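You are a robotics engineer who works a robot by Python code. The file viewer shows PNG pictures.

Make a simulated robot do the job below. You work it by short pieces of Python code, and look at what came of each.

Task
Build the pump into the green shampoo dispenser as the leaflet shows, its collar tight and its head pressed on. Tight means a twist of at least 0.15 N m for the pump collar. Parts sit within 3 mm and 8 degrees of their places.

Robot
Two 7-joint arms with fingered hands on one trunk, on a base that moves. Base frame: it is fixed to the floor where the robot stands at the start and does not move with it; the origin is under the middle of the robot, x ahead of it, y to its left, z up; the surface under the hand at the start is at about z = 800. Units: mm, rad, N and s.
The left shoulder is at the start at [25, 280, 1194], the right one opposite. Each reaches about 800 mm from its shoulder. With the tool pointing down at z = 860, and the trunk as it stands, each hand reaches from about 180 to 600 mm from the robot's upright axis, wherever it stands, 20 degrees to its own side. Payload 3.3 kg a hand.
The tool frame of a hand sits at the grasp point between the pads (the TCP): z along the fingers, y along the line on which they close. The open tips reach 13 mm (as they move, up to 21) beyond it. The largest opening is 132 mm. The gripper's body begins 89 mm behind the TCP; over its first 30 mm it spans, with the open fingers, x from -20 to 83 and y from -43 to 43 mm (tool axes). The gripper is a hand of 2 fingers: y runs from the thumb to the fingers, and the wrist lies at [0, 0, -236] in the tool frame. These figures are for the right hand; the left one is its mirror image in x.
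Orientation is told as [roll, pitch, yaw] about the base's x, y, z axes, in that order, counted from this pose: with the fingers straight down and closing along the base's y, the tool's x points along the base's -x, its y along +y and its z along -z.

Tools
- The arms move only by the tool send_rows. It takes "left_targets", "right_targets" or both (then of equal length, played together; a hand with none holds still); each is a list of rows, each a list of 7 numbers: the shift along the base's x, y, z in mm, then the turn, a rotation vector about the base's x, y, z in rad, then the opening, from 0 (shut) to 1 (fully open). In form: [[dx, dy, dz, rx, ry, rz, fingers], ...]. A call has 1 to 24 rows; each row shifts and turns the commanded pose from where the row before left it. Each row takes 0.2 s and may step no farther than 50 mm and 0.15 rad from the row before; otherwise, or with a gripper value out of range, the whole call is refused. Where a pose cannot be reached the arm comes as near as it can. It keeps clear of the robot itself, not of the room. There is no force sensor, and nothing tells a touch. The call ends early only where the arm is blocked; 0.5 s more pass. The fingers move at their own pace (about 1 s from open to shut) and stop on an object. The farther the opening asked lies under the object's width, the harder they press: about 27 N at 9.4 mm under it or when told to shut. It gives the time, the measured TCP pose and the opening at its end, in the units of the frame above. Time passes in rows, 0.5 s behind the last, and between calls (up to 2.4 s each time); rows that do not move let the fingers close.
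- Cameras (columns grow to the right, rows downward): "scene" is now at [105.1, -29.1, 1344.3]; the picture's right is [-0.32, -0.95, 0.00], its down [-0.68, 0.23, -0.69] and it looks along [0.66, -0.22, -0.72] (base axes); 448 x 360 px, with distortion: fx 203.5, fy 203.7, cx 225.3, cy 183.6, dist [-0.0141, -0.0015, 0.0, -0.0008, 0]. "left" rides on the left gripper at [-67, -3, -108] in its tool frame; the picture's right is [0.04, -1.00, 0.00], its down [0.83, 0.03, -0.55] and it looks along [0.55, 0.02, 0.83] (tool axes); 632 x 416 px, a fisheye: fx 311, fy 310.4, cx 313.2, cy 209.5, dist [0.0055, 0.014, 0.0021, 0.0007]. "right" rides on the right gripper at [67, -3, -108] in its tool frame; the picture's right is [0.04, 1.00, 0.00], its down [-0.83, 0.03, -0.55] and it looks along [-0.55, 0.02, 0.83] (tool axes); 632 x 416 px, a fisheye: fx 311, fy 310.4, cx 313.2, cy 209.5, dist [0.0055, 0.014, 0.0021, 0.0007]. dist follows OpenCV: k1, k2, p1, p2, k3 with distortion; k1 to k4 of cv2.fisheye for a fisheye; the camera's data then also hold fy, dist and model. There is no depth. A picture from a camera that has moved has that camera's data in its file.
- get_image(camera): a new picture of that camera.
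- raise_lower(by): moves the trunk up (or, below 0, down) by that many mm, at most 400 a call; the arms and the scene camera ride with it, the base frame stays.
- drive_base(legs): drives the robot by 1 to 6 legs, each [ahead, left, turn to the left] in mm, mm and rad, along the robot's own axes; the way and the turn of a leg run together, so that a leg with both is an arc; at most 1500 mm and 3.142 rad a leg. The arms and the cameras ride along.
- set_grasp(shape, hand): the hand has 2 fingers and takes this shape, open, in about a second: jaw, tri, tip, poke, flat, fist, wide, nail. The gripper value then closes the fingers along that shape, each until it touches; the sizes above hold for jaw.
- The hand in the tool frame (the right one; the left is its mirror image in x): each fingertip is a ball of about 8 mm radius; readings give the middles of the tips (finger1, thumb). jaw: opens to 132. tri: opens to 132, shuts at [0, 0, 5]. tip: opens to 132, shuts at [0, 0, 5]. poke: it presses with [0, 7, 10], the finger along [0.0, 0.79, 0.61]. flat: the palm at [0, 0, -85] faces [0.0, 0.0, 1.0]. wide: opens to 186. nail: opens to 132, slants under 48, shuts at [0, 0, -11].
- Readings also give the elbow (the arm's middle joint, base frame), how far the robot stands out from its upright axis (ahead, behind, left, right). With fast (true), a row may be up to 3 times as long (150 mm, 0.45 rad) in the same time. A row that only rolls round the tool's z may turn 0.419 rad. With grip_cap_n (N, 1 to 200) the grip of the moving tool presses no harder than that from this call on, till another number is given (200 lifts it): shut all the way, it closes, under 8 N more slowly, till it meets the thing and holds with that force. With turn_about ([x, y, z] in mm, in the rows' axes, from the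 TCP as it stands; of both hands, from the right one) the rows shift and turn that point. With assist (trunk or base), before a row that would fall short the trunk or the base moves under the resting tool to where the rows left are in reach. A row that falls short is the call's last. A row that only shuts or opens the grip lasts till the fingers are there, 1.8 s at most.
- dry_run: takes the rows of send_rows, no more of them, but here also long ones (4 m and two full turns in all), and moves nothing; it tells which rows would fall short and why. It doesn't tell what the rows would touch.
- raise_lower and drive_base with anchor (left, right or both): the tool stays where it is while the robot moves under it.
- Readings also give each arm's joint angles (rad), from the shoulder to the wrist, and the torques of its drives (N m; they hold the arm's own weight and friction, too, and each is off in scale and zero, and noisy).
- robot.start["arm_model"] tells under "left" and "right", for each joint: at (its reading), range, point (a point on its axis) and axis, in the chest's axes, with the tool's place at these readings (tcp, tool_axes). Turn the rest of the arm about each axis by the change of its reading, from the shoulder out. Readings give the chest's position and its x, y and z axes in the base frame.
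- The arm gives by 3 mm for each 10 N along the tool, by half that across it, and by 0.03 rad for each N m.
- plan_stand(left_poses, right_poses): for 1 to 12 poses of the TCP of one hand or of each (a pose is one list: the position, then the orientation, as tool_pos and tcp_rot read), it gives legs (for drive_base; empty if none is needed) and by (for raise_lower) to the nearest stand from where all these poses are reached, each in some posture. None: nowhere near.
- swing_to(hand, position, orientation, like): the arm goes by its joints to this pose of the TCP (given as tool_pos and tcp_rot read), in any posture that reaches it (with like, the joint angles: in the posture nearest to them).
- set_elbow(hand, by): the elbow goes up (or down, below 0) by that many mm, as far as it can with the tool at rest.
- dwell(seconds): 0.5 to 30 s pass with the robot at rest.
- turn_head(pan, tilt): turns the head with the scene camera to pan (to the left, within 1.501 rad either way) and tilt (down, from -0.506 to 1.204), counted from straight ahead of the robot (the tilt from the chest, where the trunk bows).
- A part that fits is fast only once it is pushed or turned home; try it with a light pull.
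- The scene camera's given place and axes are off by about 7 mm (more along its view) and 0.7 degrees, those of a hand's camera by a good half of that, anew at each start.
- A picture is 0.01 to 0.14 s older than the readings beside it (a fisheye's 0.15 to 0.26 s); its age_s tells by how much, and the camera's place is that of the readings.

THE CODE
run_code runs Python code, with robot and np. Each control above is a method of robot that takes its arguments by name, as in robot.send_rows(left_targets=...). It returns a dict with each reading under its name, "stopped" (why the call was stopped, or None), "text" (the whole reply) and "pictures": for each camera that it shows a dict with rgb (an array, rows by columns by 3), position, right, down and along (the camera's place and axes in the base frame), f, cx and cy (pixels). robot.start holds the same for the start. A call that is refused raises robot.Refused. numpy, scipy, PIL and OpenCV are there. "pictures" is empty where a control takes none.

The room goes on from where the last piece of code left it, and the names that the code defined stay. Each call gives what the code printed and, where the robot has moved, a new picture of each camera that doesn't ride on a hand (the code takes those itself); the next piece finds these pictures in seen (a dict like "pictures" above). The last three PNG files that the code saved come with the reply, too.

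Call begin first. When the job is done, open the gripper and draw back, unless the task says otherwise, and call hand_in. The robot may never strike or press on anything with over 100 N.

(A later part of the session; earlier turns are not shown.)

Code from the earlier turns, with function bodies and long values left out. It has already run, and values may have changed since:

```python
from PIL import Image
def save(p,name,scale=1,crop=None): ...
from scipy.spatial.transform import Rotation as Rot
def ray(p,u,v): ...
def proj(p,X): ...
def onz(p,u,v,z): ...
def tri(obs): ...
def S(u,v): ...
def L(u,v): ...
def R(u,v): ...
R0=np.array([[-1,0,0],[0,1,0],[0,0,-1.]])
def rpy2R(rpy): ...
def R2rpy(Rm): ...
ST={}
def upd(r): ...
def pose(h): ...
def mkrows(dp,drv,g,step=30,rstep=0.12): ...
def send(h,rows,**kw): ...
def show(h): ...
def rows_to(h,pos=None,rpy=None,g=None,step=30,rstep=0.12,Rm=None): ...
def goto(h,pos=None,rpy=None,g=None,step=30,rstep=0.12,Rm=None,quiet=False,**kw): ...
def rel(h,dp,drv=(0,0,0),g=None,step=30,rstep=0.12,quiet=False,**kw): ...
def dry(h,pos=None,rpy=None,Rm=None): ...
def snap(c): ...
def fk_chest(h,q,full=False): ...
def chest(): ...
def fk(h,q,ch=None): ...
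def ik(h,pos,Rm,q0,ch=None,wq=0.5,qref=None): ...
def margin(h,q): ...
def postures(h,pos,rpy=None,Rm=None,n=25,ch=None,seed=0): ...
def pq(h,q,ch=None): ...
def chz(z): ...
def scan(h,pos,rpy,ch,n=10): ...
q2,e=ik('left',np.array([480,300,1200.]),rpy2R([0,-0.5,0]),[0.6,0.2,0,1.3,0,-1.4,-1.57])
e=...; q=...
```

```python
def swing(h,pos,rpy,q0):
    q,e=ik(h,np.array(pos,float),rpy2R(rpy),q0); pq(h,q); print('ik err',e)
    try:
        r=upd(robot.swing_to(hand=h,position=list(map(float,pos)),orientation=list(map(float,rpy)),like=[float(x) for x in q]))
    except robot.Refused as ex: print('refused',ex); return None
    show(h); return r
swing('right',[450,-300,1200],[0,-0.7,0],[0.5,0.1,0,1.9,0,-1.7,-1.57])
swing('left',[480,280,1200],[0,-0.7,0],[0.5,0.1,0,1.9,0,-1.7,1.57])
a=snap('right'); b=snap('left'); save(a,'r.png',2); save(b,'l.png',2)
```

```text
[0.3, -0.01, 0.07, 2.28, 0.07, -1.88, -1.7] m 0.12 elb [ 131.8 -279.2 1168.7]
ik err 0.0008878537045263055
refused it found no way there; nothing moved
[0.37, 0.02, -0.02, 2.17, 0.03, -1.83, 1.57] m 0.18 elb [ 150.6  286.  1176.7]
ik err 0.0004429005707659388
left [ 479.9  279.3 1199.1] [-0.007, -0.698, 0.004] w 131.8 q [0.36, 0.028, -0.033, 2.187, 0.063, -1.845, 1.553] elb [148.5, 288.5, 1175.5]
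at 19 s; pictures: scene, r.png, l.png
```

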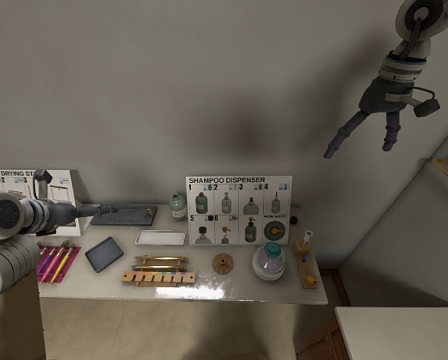

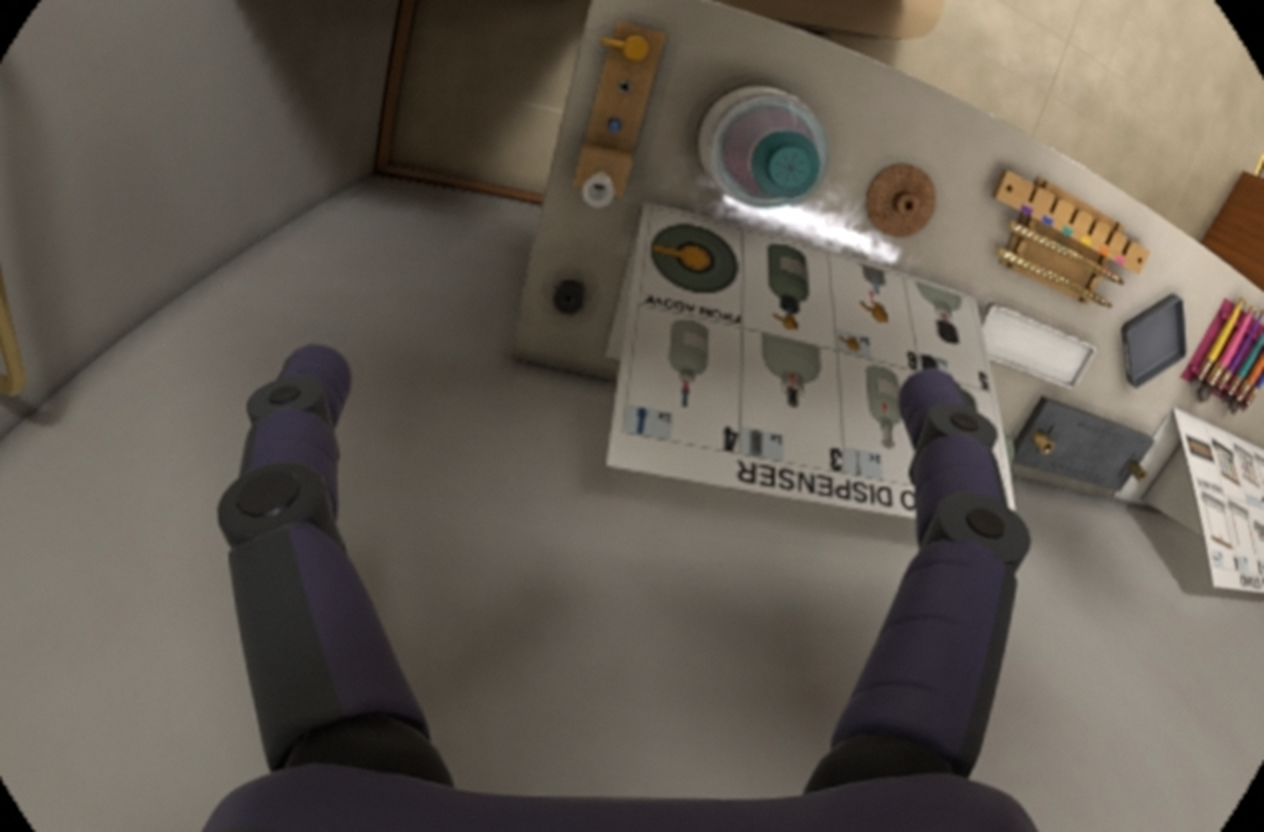

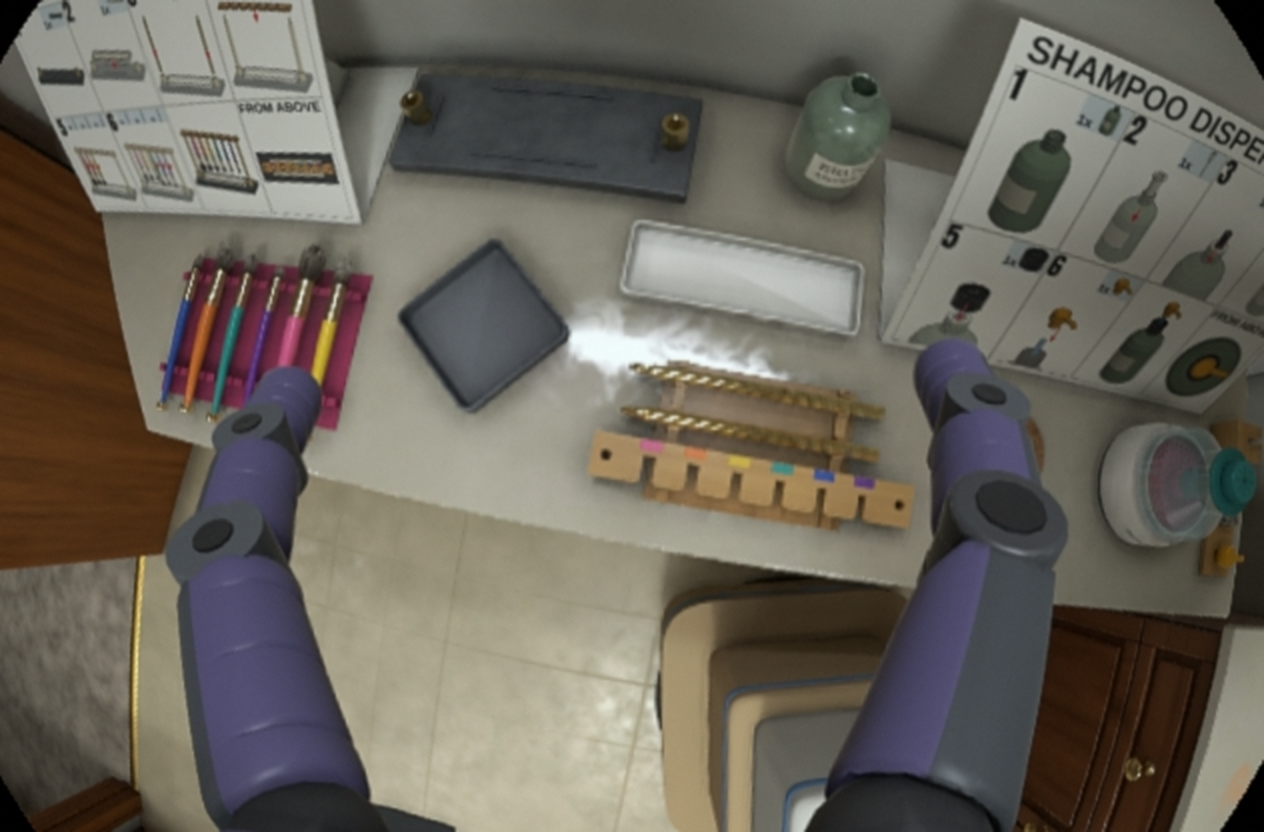

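```python
for pos,rpy,q0 in [([470,-380,1200],[0,-0.6,0],[0.5,0.1,0,1.9,0,-1.7,-1.57]),([480,-400,1220],[0,0.7,np.pi],[0.5,0.1,0,1.9,0,-1.7,1.57]),([480,-280,1200],[0,0.7,np.pi],[0.5,0.1,0,1.9,0,-1.7,1.57])]:
    r=swing('right',pos,rpy,q0)
    if r is not None: break
```

```text
[0.49, -0.0, 0.34, 2.07, 0.09, -1.97, -2.0] m 0.04 elb [ 179.8 -289.5 1194.7]
ik err 0.001507407026498976
refused it found no way there; nothing moved
[0.53, -0.04, 0.44, 2.08, 0.12, -1.92, 1.02] m 0.09 elb [ 189.5 -282.3 1201.1]
ik err 0.0020563291846430365
right [ 480.5 -401.1 1220.5] [0.004, 0.702, -3.138] w 132.0 q [0.529, -0.031, 0.442, 2.103, 0.131, -1.932, 1.005] elb [187.3, -281.6, 1200.6]
at 24 s; pictures: scene
```

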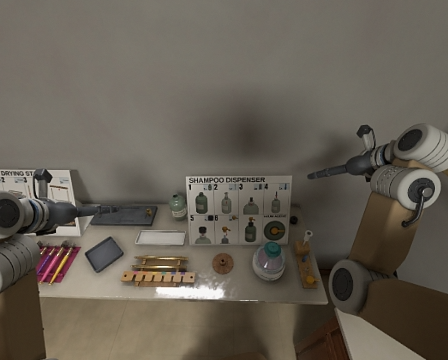

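```python
def ori(h,az,t,roll=0):
    # roll=0: camera on the far/top side; roll=pi: camera on the near/bottom side
    return (Rot.from_rotvec([0,0,az])*Rot.from_rotvec([0,-t,0])*Rot.from_rotvec([0,0,(np.pi if h=='right' else 0)+roll])).as_matrix()@R0
def rollz(h,ang,g=None,rstep=0.3,**kw):
    p,Rm=pose(h); return rel(h,[0,0,0],Rm[:,2]*ang,g=g,rstep=rstep,**kw)
a=snap('right'); save(a,'r0.png',2)
rollz('right',-0.3)
```

```text
right [ 480. -399. 1220.] [0.247, 0.663, -2.756] w 132.0 q [0.538, -0.054, 0.469, 2.105, 0.073, -1.932, 0.731] elb [190.6, -277.2, 1204.0]
at 25 s; pictures: scene, r0.png
```

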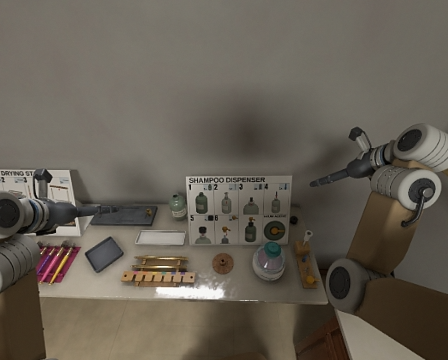

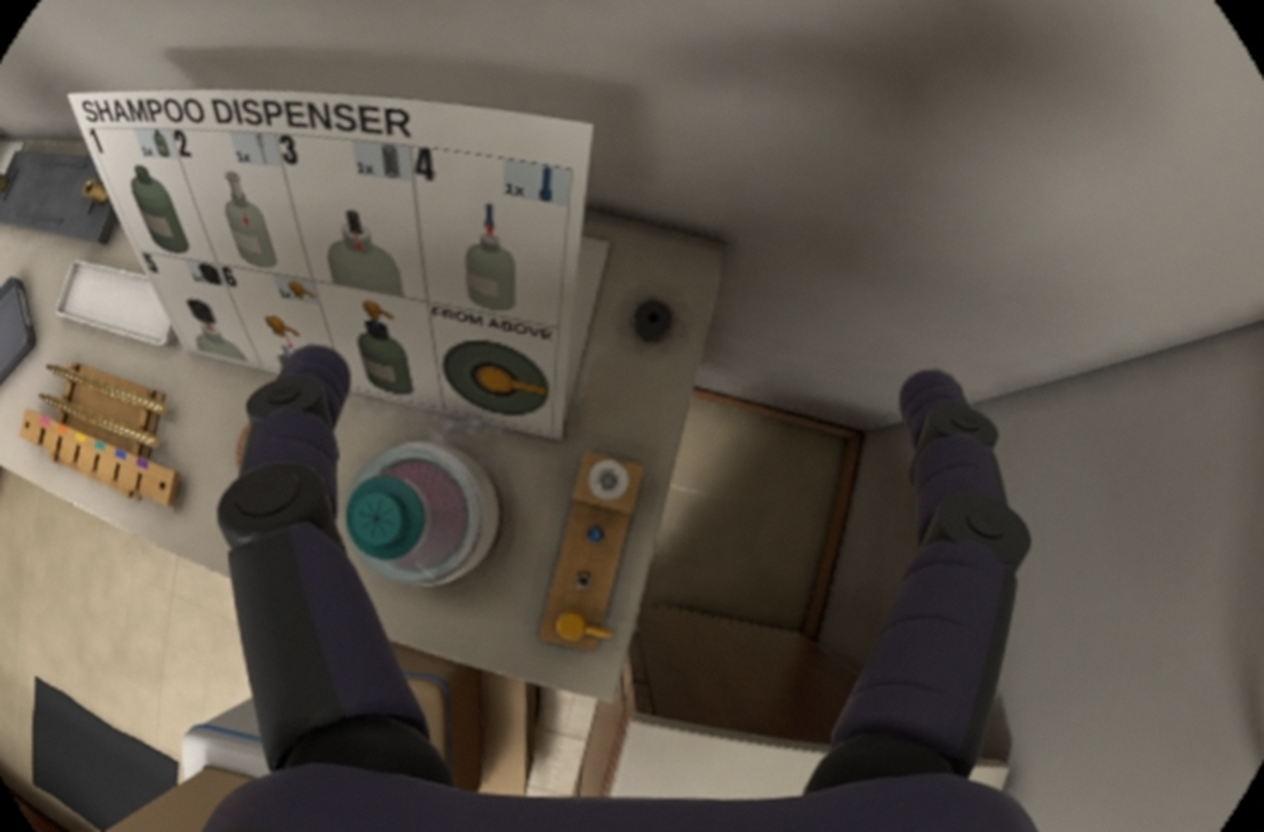

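```python
CAL={'right':[a],'left':[b]}
goto('right',[480,-300,1160],Rm=ori('right',0,0.6,0.3)); CAL['right'].append(snap('right'))
for k in range(3):
    rollz('right',-(np.pi-0.3)/3); CAL['right'].append(snap('right'))
goto('right',[490,-300,1040],Rm=ori('right',-0.1,0.35,np.pi)); a=snap('right'); CAL['right'].append(a)
def save_r(p,name,scale=2,rot=0,crop=None,gam=1.0):
    im=np.asarray(p['rgb']).astype(float)/255; im=(im**gam*255).astype(np.uint8)
    im=Image.fromarray(im)
    if crop: im=im.crop(crop)
    im=im.resize((int(im.width*scale),int(im.height*scale)),Image.LANCZOS).rotate(rot,expand=True); im.save(name)
save_r(a,'r.png',2.5,180,gam=0.8)
```

```text
right [ 480.3 -298.5 1160.4] [0.205, 0.569, -2.781] w 132.0 q [0.346, -0.019, 0.08, 2.077, -0.005, -1.817, 1.19] elb [143.5, -277.2, 1174.8]
right [ 479.7 -299.9 1161. ] [0.568, 0.172, -1.837] w 132.0 q [0.365, -0.105, 0.199, 2.07, -0.223, -1.829, 0.314] elb [150.9, -255.9, 1177.9]
right [ 479.5 -300.2 1161.3] [0.5, -0.333, -1.028] w 132.0 q [0.387, -0.171, 0.295, 2.066, -0.391, -1.836, -0.572] elb [154.6, -238.4, 1182.5]
right [ 480.3 -299.6 1160.6] [0.0, -0.595, 0.006] w 132.0 q [0.394, -0.194, 0.325, 2.07, -0.436, -1.838, -1.511] elb [155.4, -230.5, 1184.3]
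right [ 489.  -300.9 1039.7] [-0.004, -0.351, -0.105] w 132.0 q [0.377, 0.01, 0.12, 1.627, -0.401, -1.653, -1.19] elb [153.3, -288.4, 1176.8]
at 31 s; pictures: scene, r.png
```

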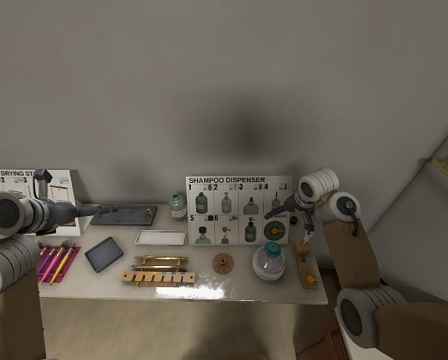

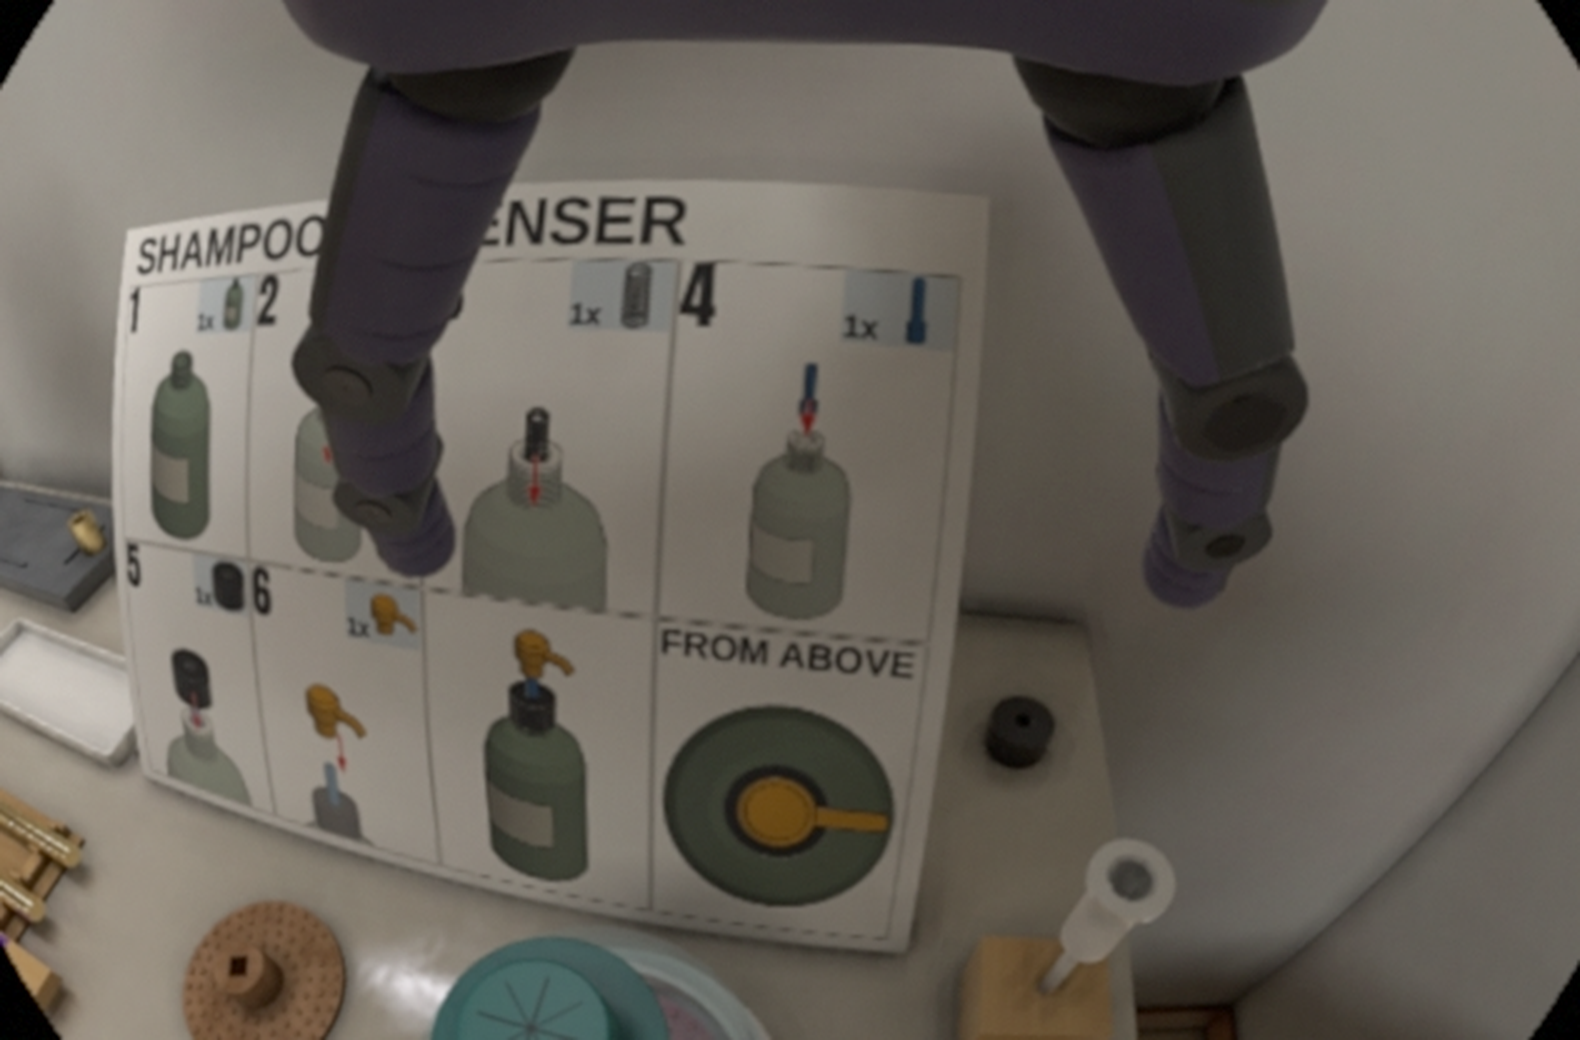

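```python
goto('right',[520,-150,1060],Rm=ori('right',-0.1,0.45,np.pi)); a1=snap('right'); CAL['right'].append(a1)
goto('right',[400,-280,1050],Rm=ori('right',-0.1,0.2,np.pi)); CAL['right'].append(snap('right'))
goto('right',[350,-370,1010],Rm=ori('right',-0.22,0.0,np.pi)); a2=snap('right'); CAL['right'].append(a2)
goto('right',[325,-370,900],Rm=ori('right',-0.22,0.0,np.pi)); a3=snap('right'); CAL['right'].append(a3)
save_r(a1,'r1.png',2.5,180,gam=0.8);save_r(a2,'r2.png',2.5,180,gam=0.8);save_r(a3,'r3.png',2.5,180,gam=0.8)
```

```text
right [ 520.9 -151.  1060.7] [0.004, -0.444, -0.103] w 132.0 q [0.532, -0.005, -0.424, 1.491, -0.26, -1.587, -0.796] elb [188.0, -266.5, 1201.0]
right [ 399.9 -277.7 1051. ] [0.001, -0.199, -0.104] w 132.0 q [0.22, -0.091, 0.12, 1.936, -0.3, -1.953, -1.312] elb [113.3, -259.3, 1159.8]
right [ 349.8 -369.1 1009.6] [0.004, -0.003, -0.214] w 132.0 q [0.215, -0.031, 0.403, 1.82, -0.253, -2.014, -1.517] elb [105.6, -281.8, 1158.9]
right [ 325.7 -372.8  899.6] [-0.003, -0.002, -0.219] w 132.0 q [0.068, 0.014, 0.363, 1.559, -0.265, -1.623, -1.45] elb [64.9, -294.3, 1148.0]
at 37 s; pictures: scene, r1.png, r2.png, r3.png
```

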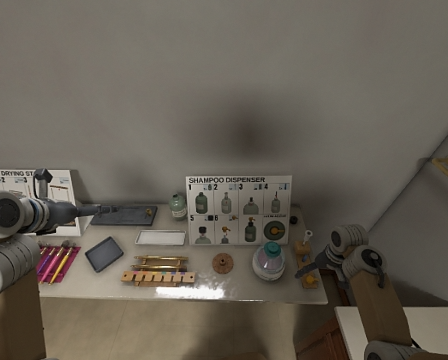

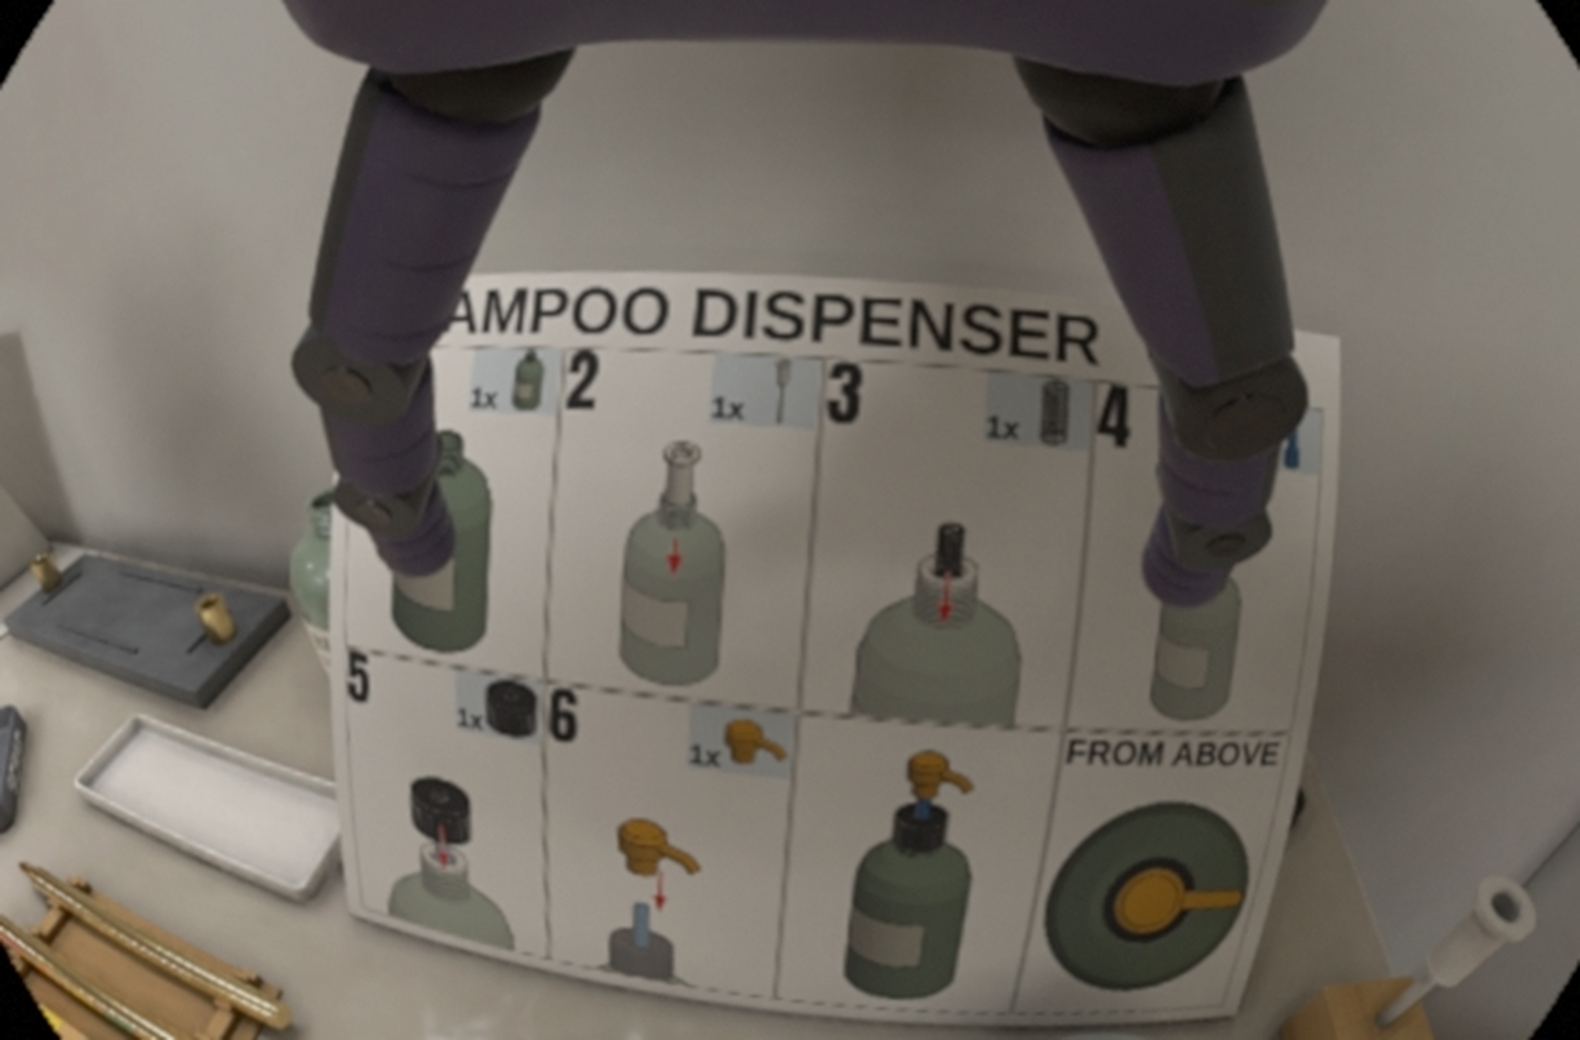

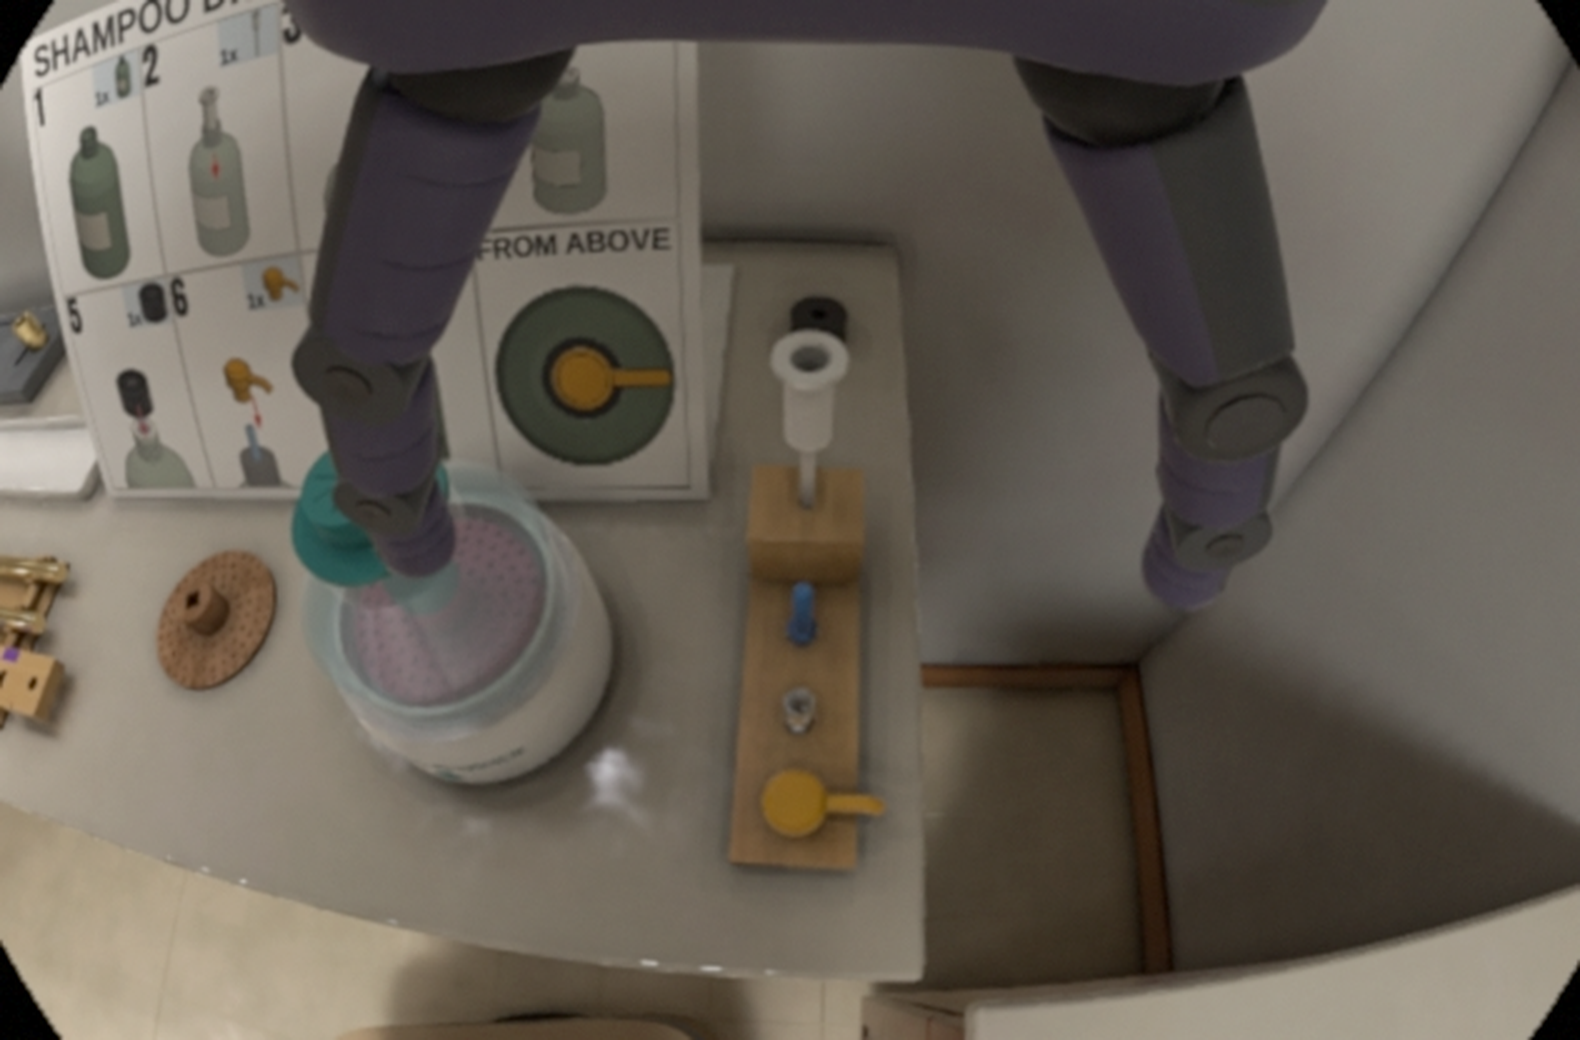

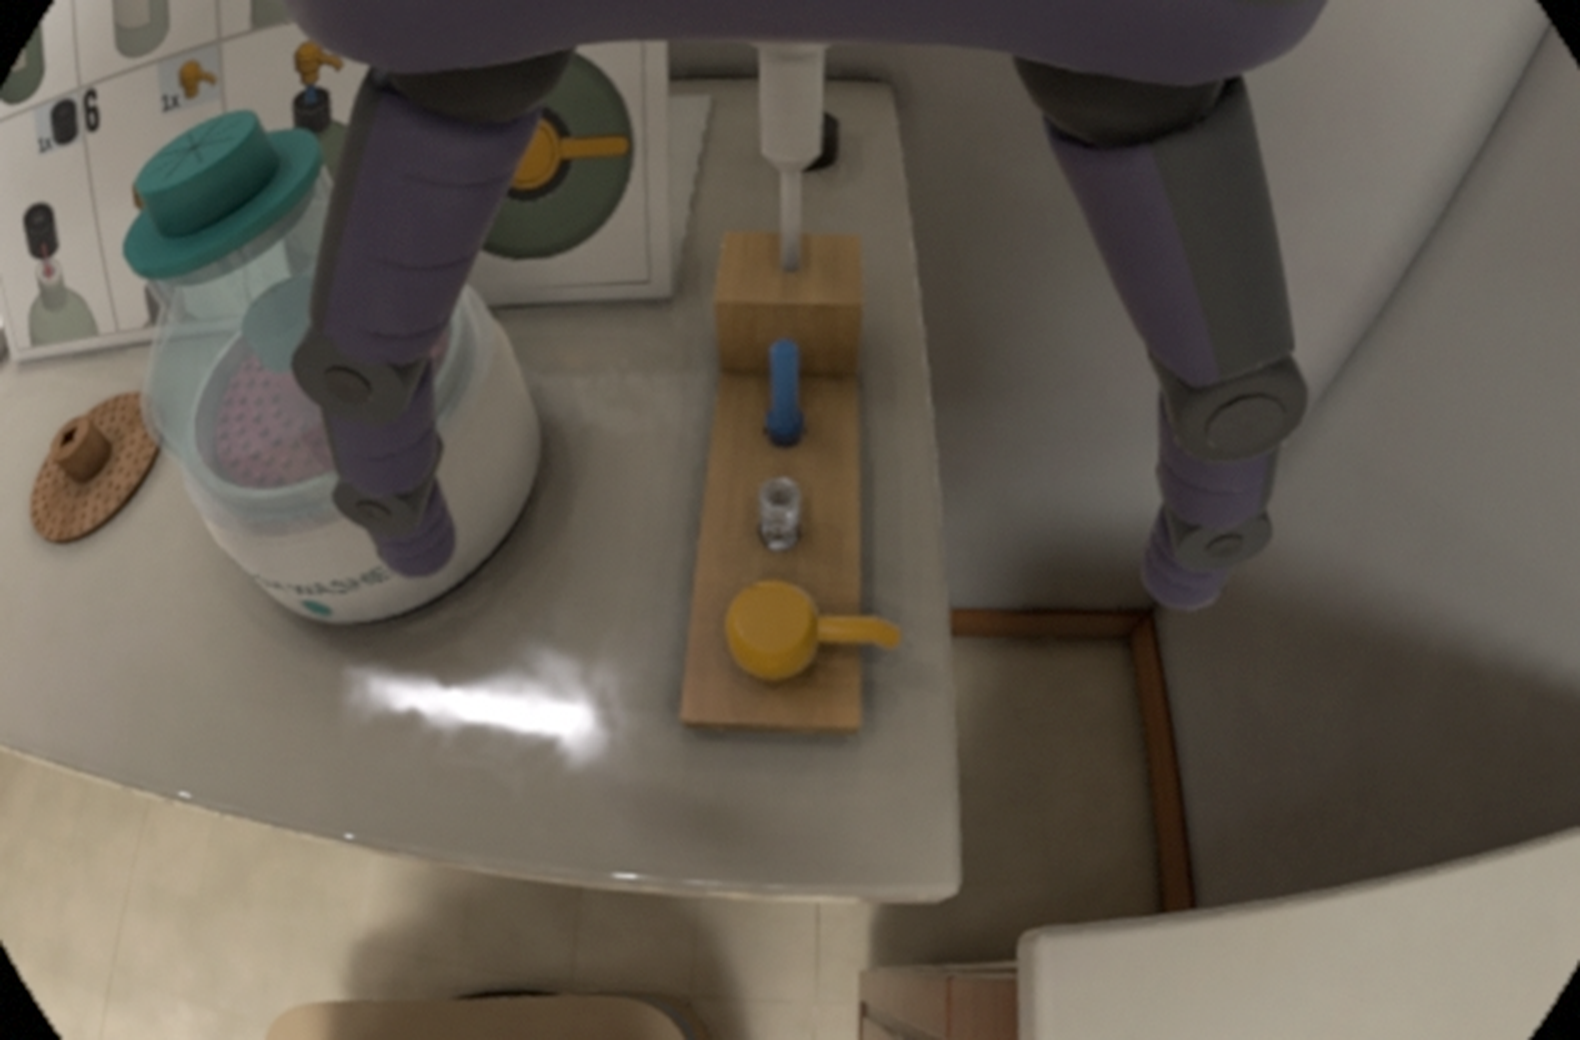

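```python
goto('right',[380,-380,1060],Rm=ori('right',-0.22,0.2,np.pi)); CAL['right'].append(snap('right'))
goto('left',[560,150,1130],Rm=ori('left',-0.22,0.9,0)); b1=snap('left'); CAL['left'].append(b1)
goto('left',[600,110,1050],Rm=ori('left',-0.22,1.1,0)); b2=snap('left'); CAL['left'].append(b2)
save_r(b1,'l1.png',2.5,0,gam=0.8);save_r(b2,'l2.png',2.5,0,gam=0.8)
```

```text
right [ 378.  -379.5 1056.2] [0.001, -0.196, -0.22] w 132.0 q [0.241, -0.059, 0.436, 1.977, -0.276, -1.99, -1.538] elb [113.8, -275.4, 1161.6]
left [ 562.   148.9 1128.7] [0.004, -0.903, -0.226] w 131.8 q [0.325, -0.031, -0.283, 1.756, 0.024, -1.171, 1.628] elb [137.3, 261.8, 1172.1]
left [ 598.   111.5 1049.9] [0.0, -1.101, -0.216] w 131.8 q [0.316, -0.07, -0.387, 1.306, 0.147, -0.529, 1.625] elb [137.7, 251.1, 1170.5]
at 43 s; pictures: scene, l1.png, l2.png
```

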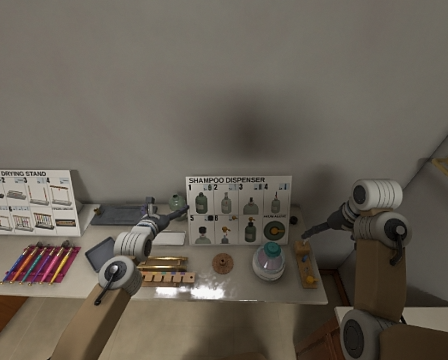

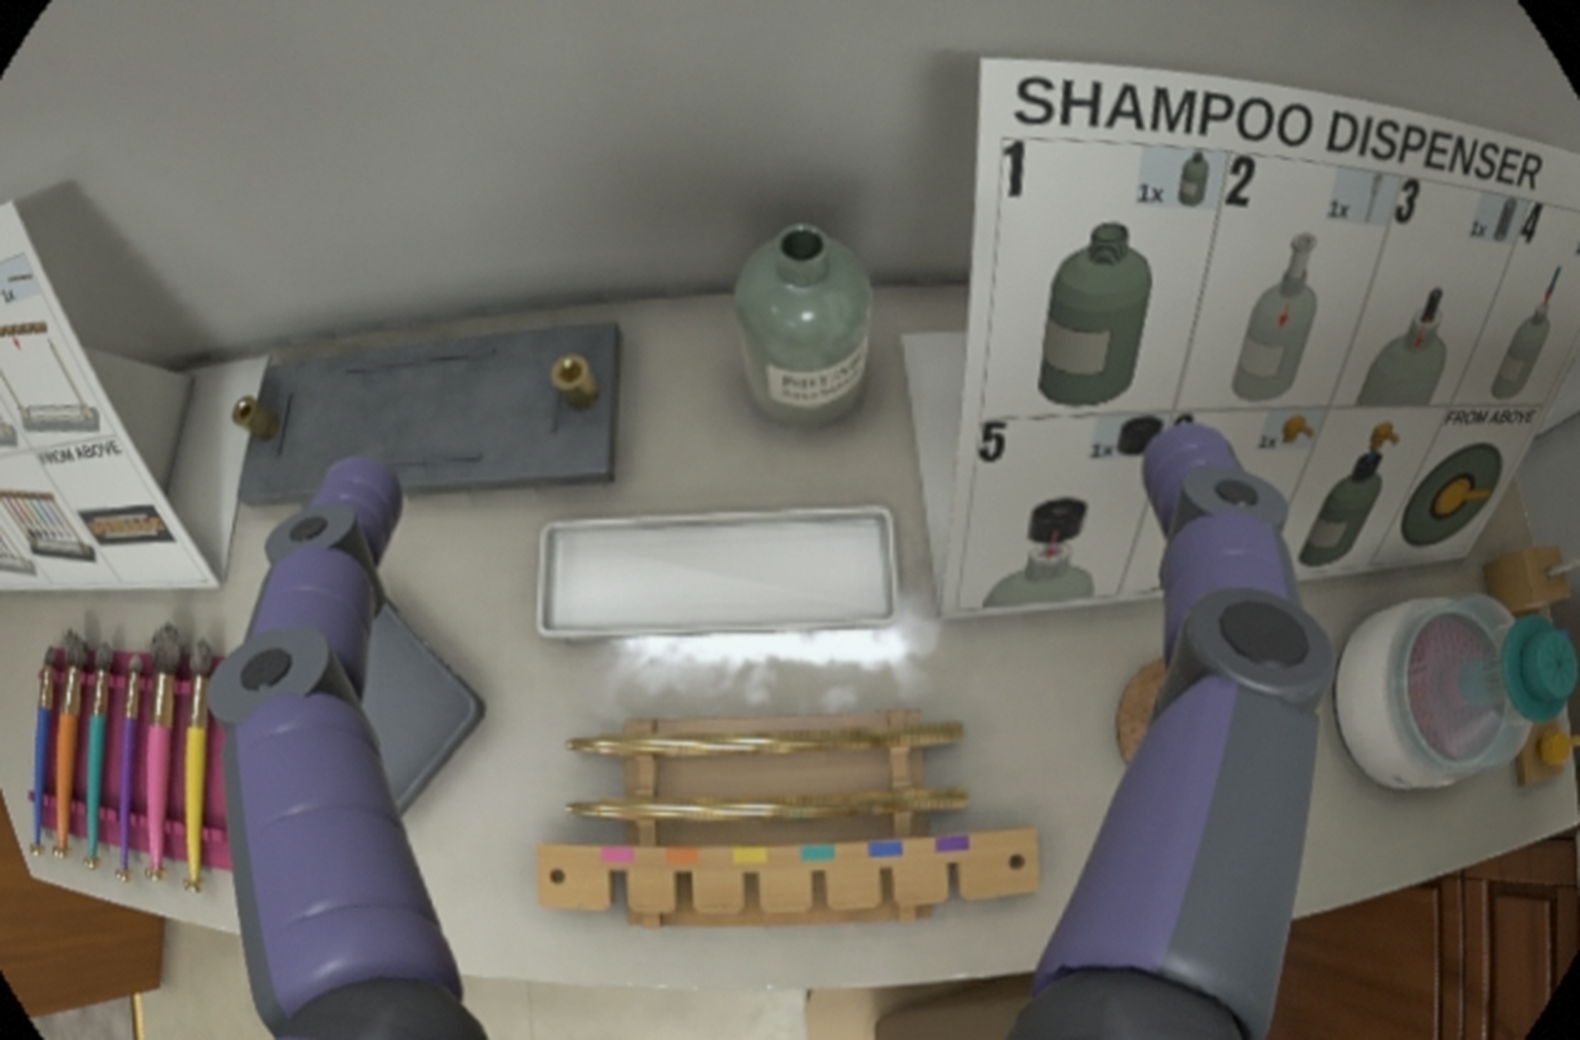

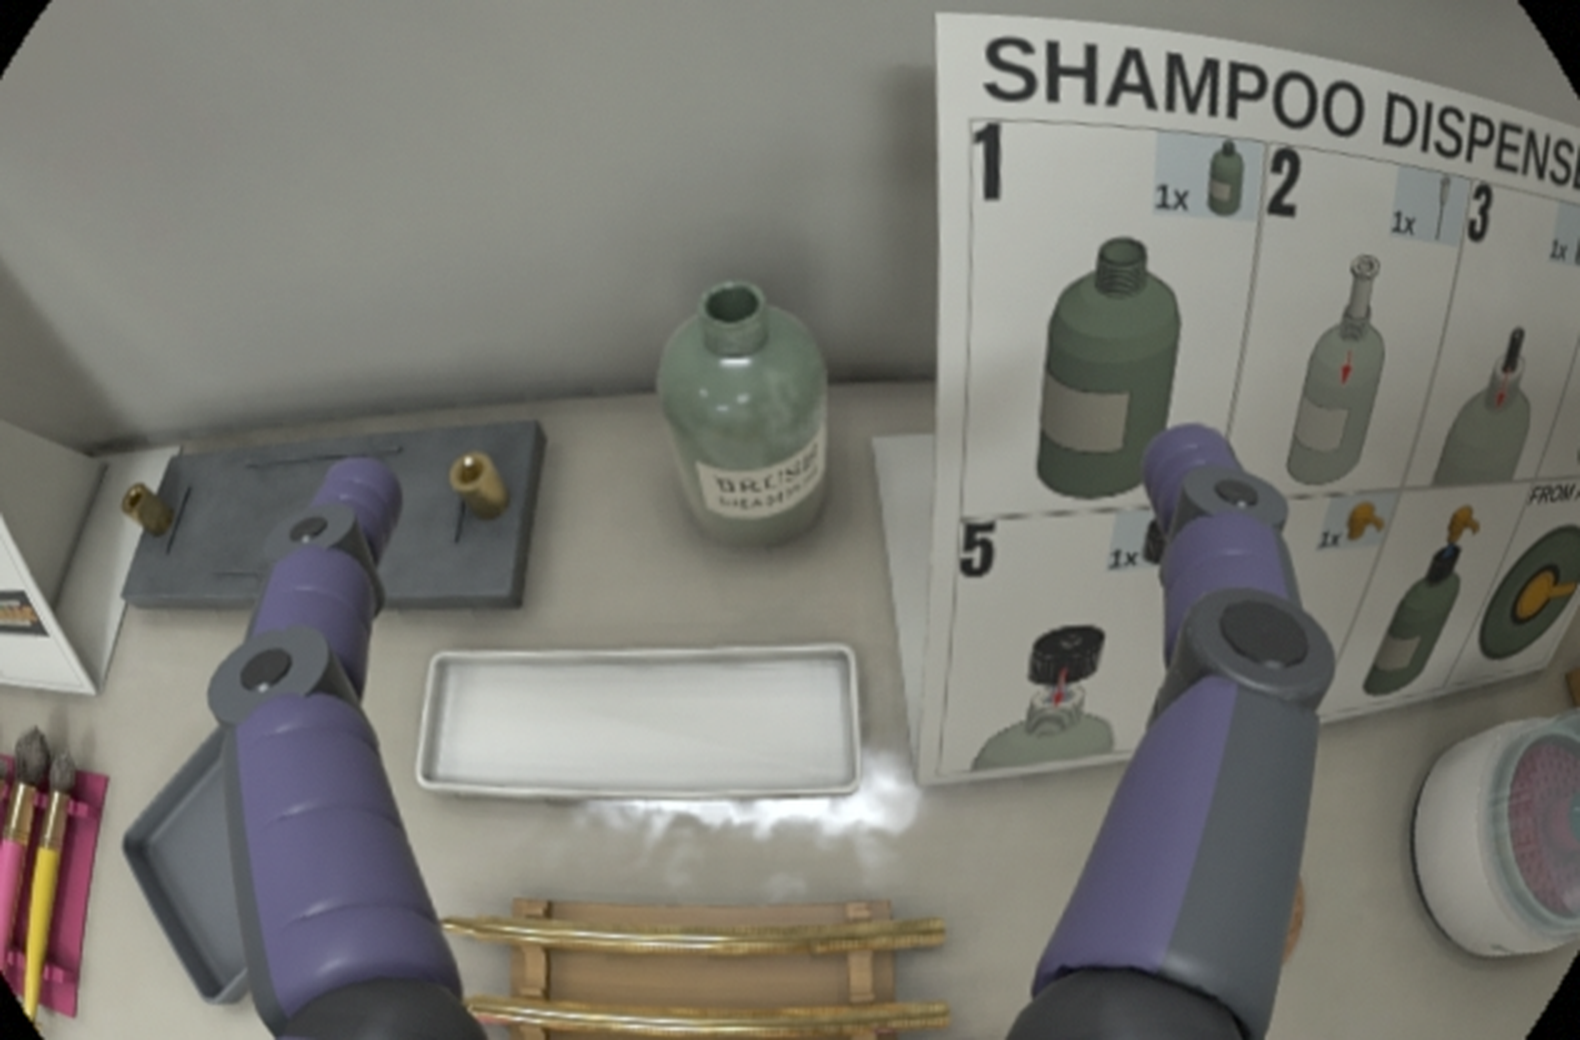

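```python
goto('left',[490,100,1060],Rm=ori('left',-0.4,0.8,0)); CAL['left'].append(snap('left'))
goto('left',[480,60,1060],Rm=ori('left',-0.4,0.6,0.9)); CAL['left'].append(snap('left'))
goto('left',[480,60,1080],Rm=ori('left',-0.4,0.5,1.8)); CAL['left'].append(snap('left'))
goto('left',[470,40,1060],Rm=ori('left',-0.4,0.4,2.7)); CAL['left'].append(snap('left'))
goto('left',[470,120,1000],Rm=ori('left',-0.4,0.3,3.3)); CAL['left'].append(snap('left'))
goto('left',[470,150,1100],Rm=ori('left',-0.4,0.5,3.14)); CAL['left'].append(snap('left'))
save_r(CAL['left'][-2],'l1.png',2,180,gam=0.8)
```

```text
left [ 490.7  102.4 1058.6] [0.005, -0.804, -0.405] w 131.8 q [0.14, -0.031, -0.323, 1.798, -0.148, -1.129, 1.658] elb [87.1, 263.7, 1154.1]
left [ 478.1   58.  1061.8] [-0.494, -0.353, 0.593] w 131.8 q [0.298, -0.131, -0.524, 1.684, 0.253, -1.405, 2.36] elb [128.7, 226.8, 1170.5]
left [ 481.7   57.7 1073.5] [-0.533, -0.063, 1.082] w 131.8 q [0.375, -0.134, -0.552, 1.656, 0.291, -1.513, 2.923] elb [149.8, 225.2, 1179.3]
left [ 481.8   57.8 1073.8] [-0.531, -0.063, 1.09] w 131.8 q [0.38, -0.129, -0.562, 1.655, 0.3, -1.515, 2.936] elb [150.1, 230.4, 1183.0]
left [ 480.2   64.8 1066.5] [-0.52, 0.015, 1.26] w 131.8 q [0.384, -0.119, -0.597, 1.639, 0.422, -1.511, 3.033] elb [147.1, 231.4, 1181.4]
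left [ 477.5   70.8 1070.1] [-0.511, 0.076, 1.368] w 131.8 q [0.387, -0.12, -0.606, 1.649, 0.555, -1.529, 3.032] elb [149.2, 229.8, 1182.3]
at 51 s; pictures: scene, l1.png
```

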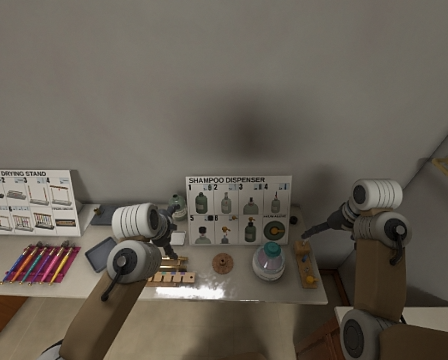

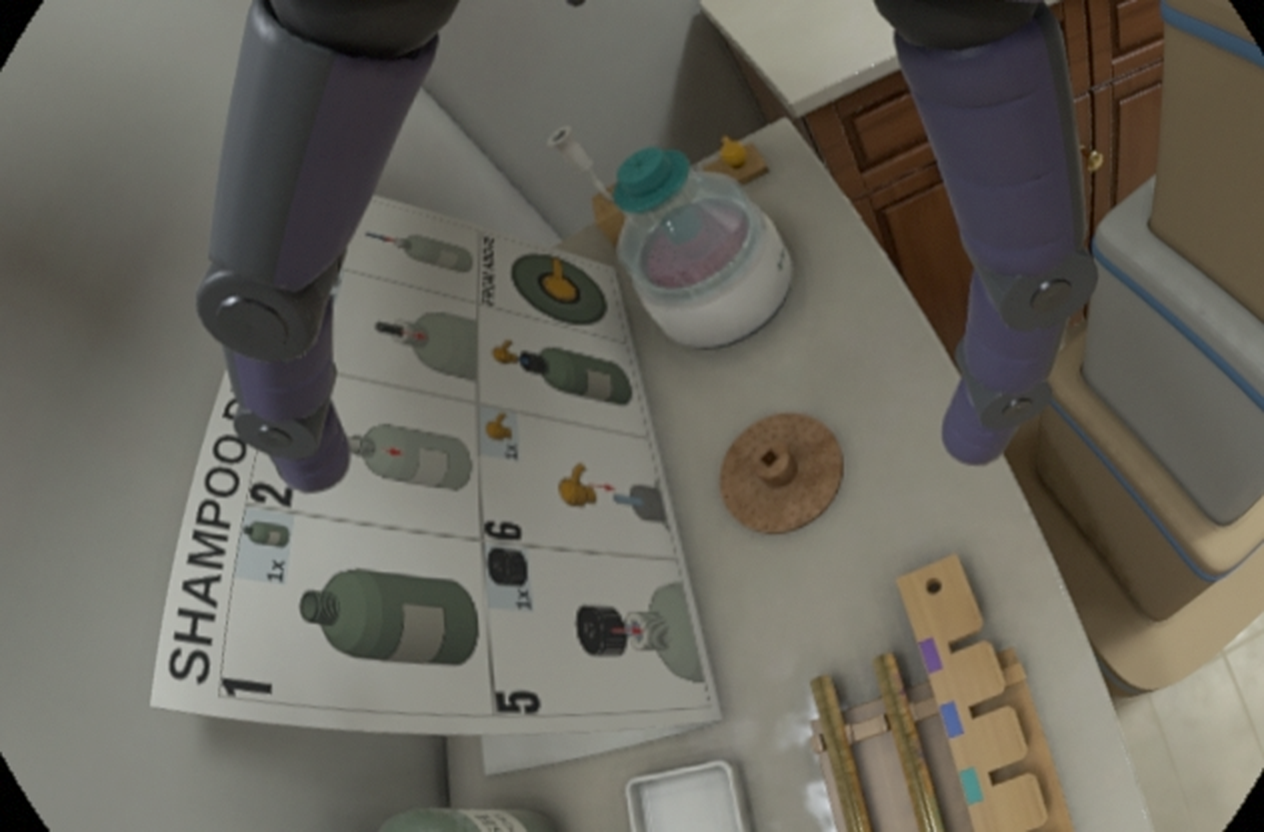

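```python
def goto(h,pos=None,rpy=None,g=None,step=30,rstep=0.12,Rm=None,quiet=False,**kw):
    if rpy is not None: Rm=rpy2R(rpy)
    p0,Rc=pose(h)
    r=send(h,rows_to(h,pos,None,g,step,rstep,Rm),**kw)
    p,Rn=pose(h)
    e=np.linalg.norm(p-(p0 if pos is None else np.array(pos))); er=Rot.from_matrix(Rn@(Rc if Rm is None else Rm).T).magnitude()
    if not quiet: show(h)
    if e>8 or er>0.04:
        print('SHORT',round(e,1),round(er,3), [l for l in r['text'].split('\n') if 'short' in l or 'stop' in l]); raise RuntimeError('short move')
    return r
goto('left',[480,80,1080],Rm=ori('left',-0.4,0.6,0)); CAL['left'].append(snap('left'))
goto('left',[480,40,1080],Rm=ori('left',-0.4,0.5,-1.0)); CAL['left'].append(snap('left'))
goto('left',[480,40,1060],Rm=ori('left',-0.4,0.4,-2.0)); CAL['left'].append(snap('left'))
goto('left',[470,40,1060],Rm=ori('left',-0.4,0.4,-2.8)); CAL['left'].append(snap('left'))
goto('left',[470,120,1000],Rm=ori('left',-0.4,0.3,-3.3)); CAL['left'].append(snap('left'))
goto('left',[470,150,1100],Rm=ori('left',-0.4,0.5,-3.14)); CAL['left'].append(snap('left'))
save_r(CAL['left'][-2],'l1.png',2,180,gam=0.8)
```

```text
left [ 480.6   80.4 1079.7] [0.001, -0.598, -0.406] w 131.8 q [0.297, -0.112, -0.367, 1.763, -0.157, -1.477, 1.709] elb [130.2, 236.3, 1175.2]
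left [ 480.3   41.7 1078. ] [0.436, -0.26, -1.454] w 131.8 q [0.529, -0.162, -0.333, 1.504, -1.012, -1.525, 1.574] elb [188.0, 226.7, 1204.4]
left [ 482.1   39.2 1060.6] [0.364, 0.16, -2.368] w 131.8 q [0.667, -0.182, -0.326, 1.264, -1.253, -1.496, 0.819] elb [216.7, 215.6, 1232.1]
left [ 469.3   41.1 1060.2] [0.139, 0.374, 3.109] w 131.8 q [0.648, -0.188, -0.312, 1.293, -1.388, -1.515, 0.138] elb [212.7, 216.2, 1229.0]
left [ 470.   120.7 1000.5] [-0.046, 0.291, 2.581] w 131.8 q [0.595, -0.016, -0.276, 1.234, -1.271, -1.382, -0.572] elb [205.6, 269.4, 1213.9]
left [ 469.6  148.8 1100.5] [0.004, 0.507, 2.736] w 131.8 q [1.374, 0.539, -1.546, 1.815, -1.157, -0.55, 0.726] elb [277.6, 400.5, 1385.5]
at 67 s; pictures: scene, l1.png
```

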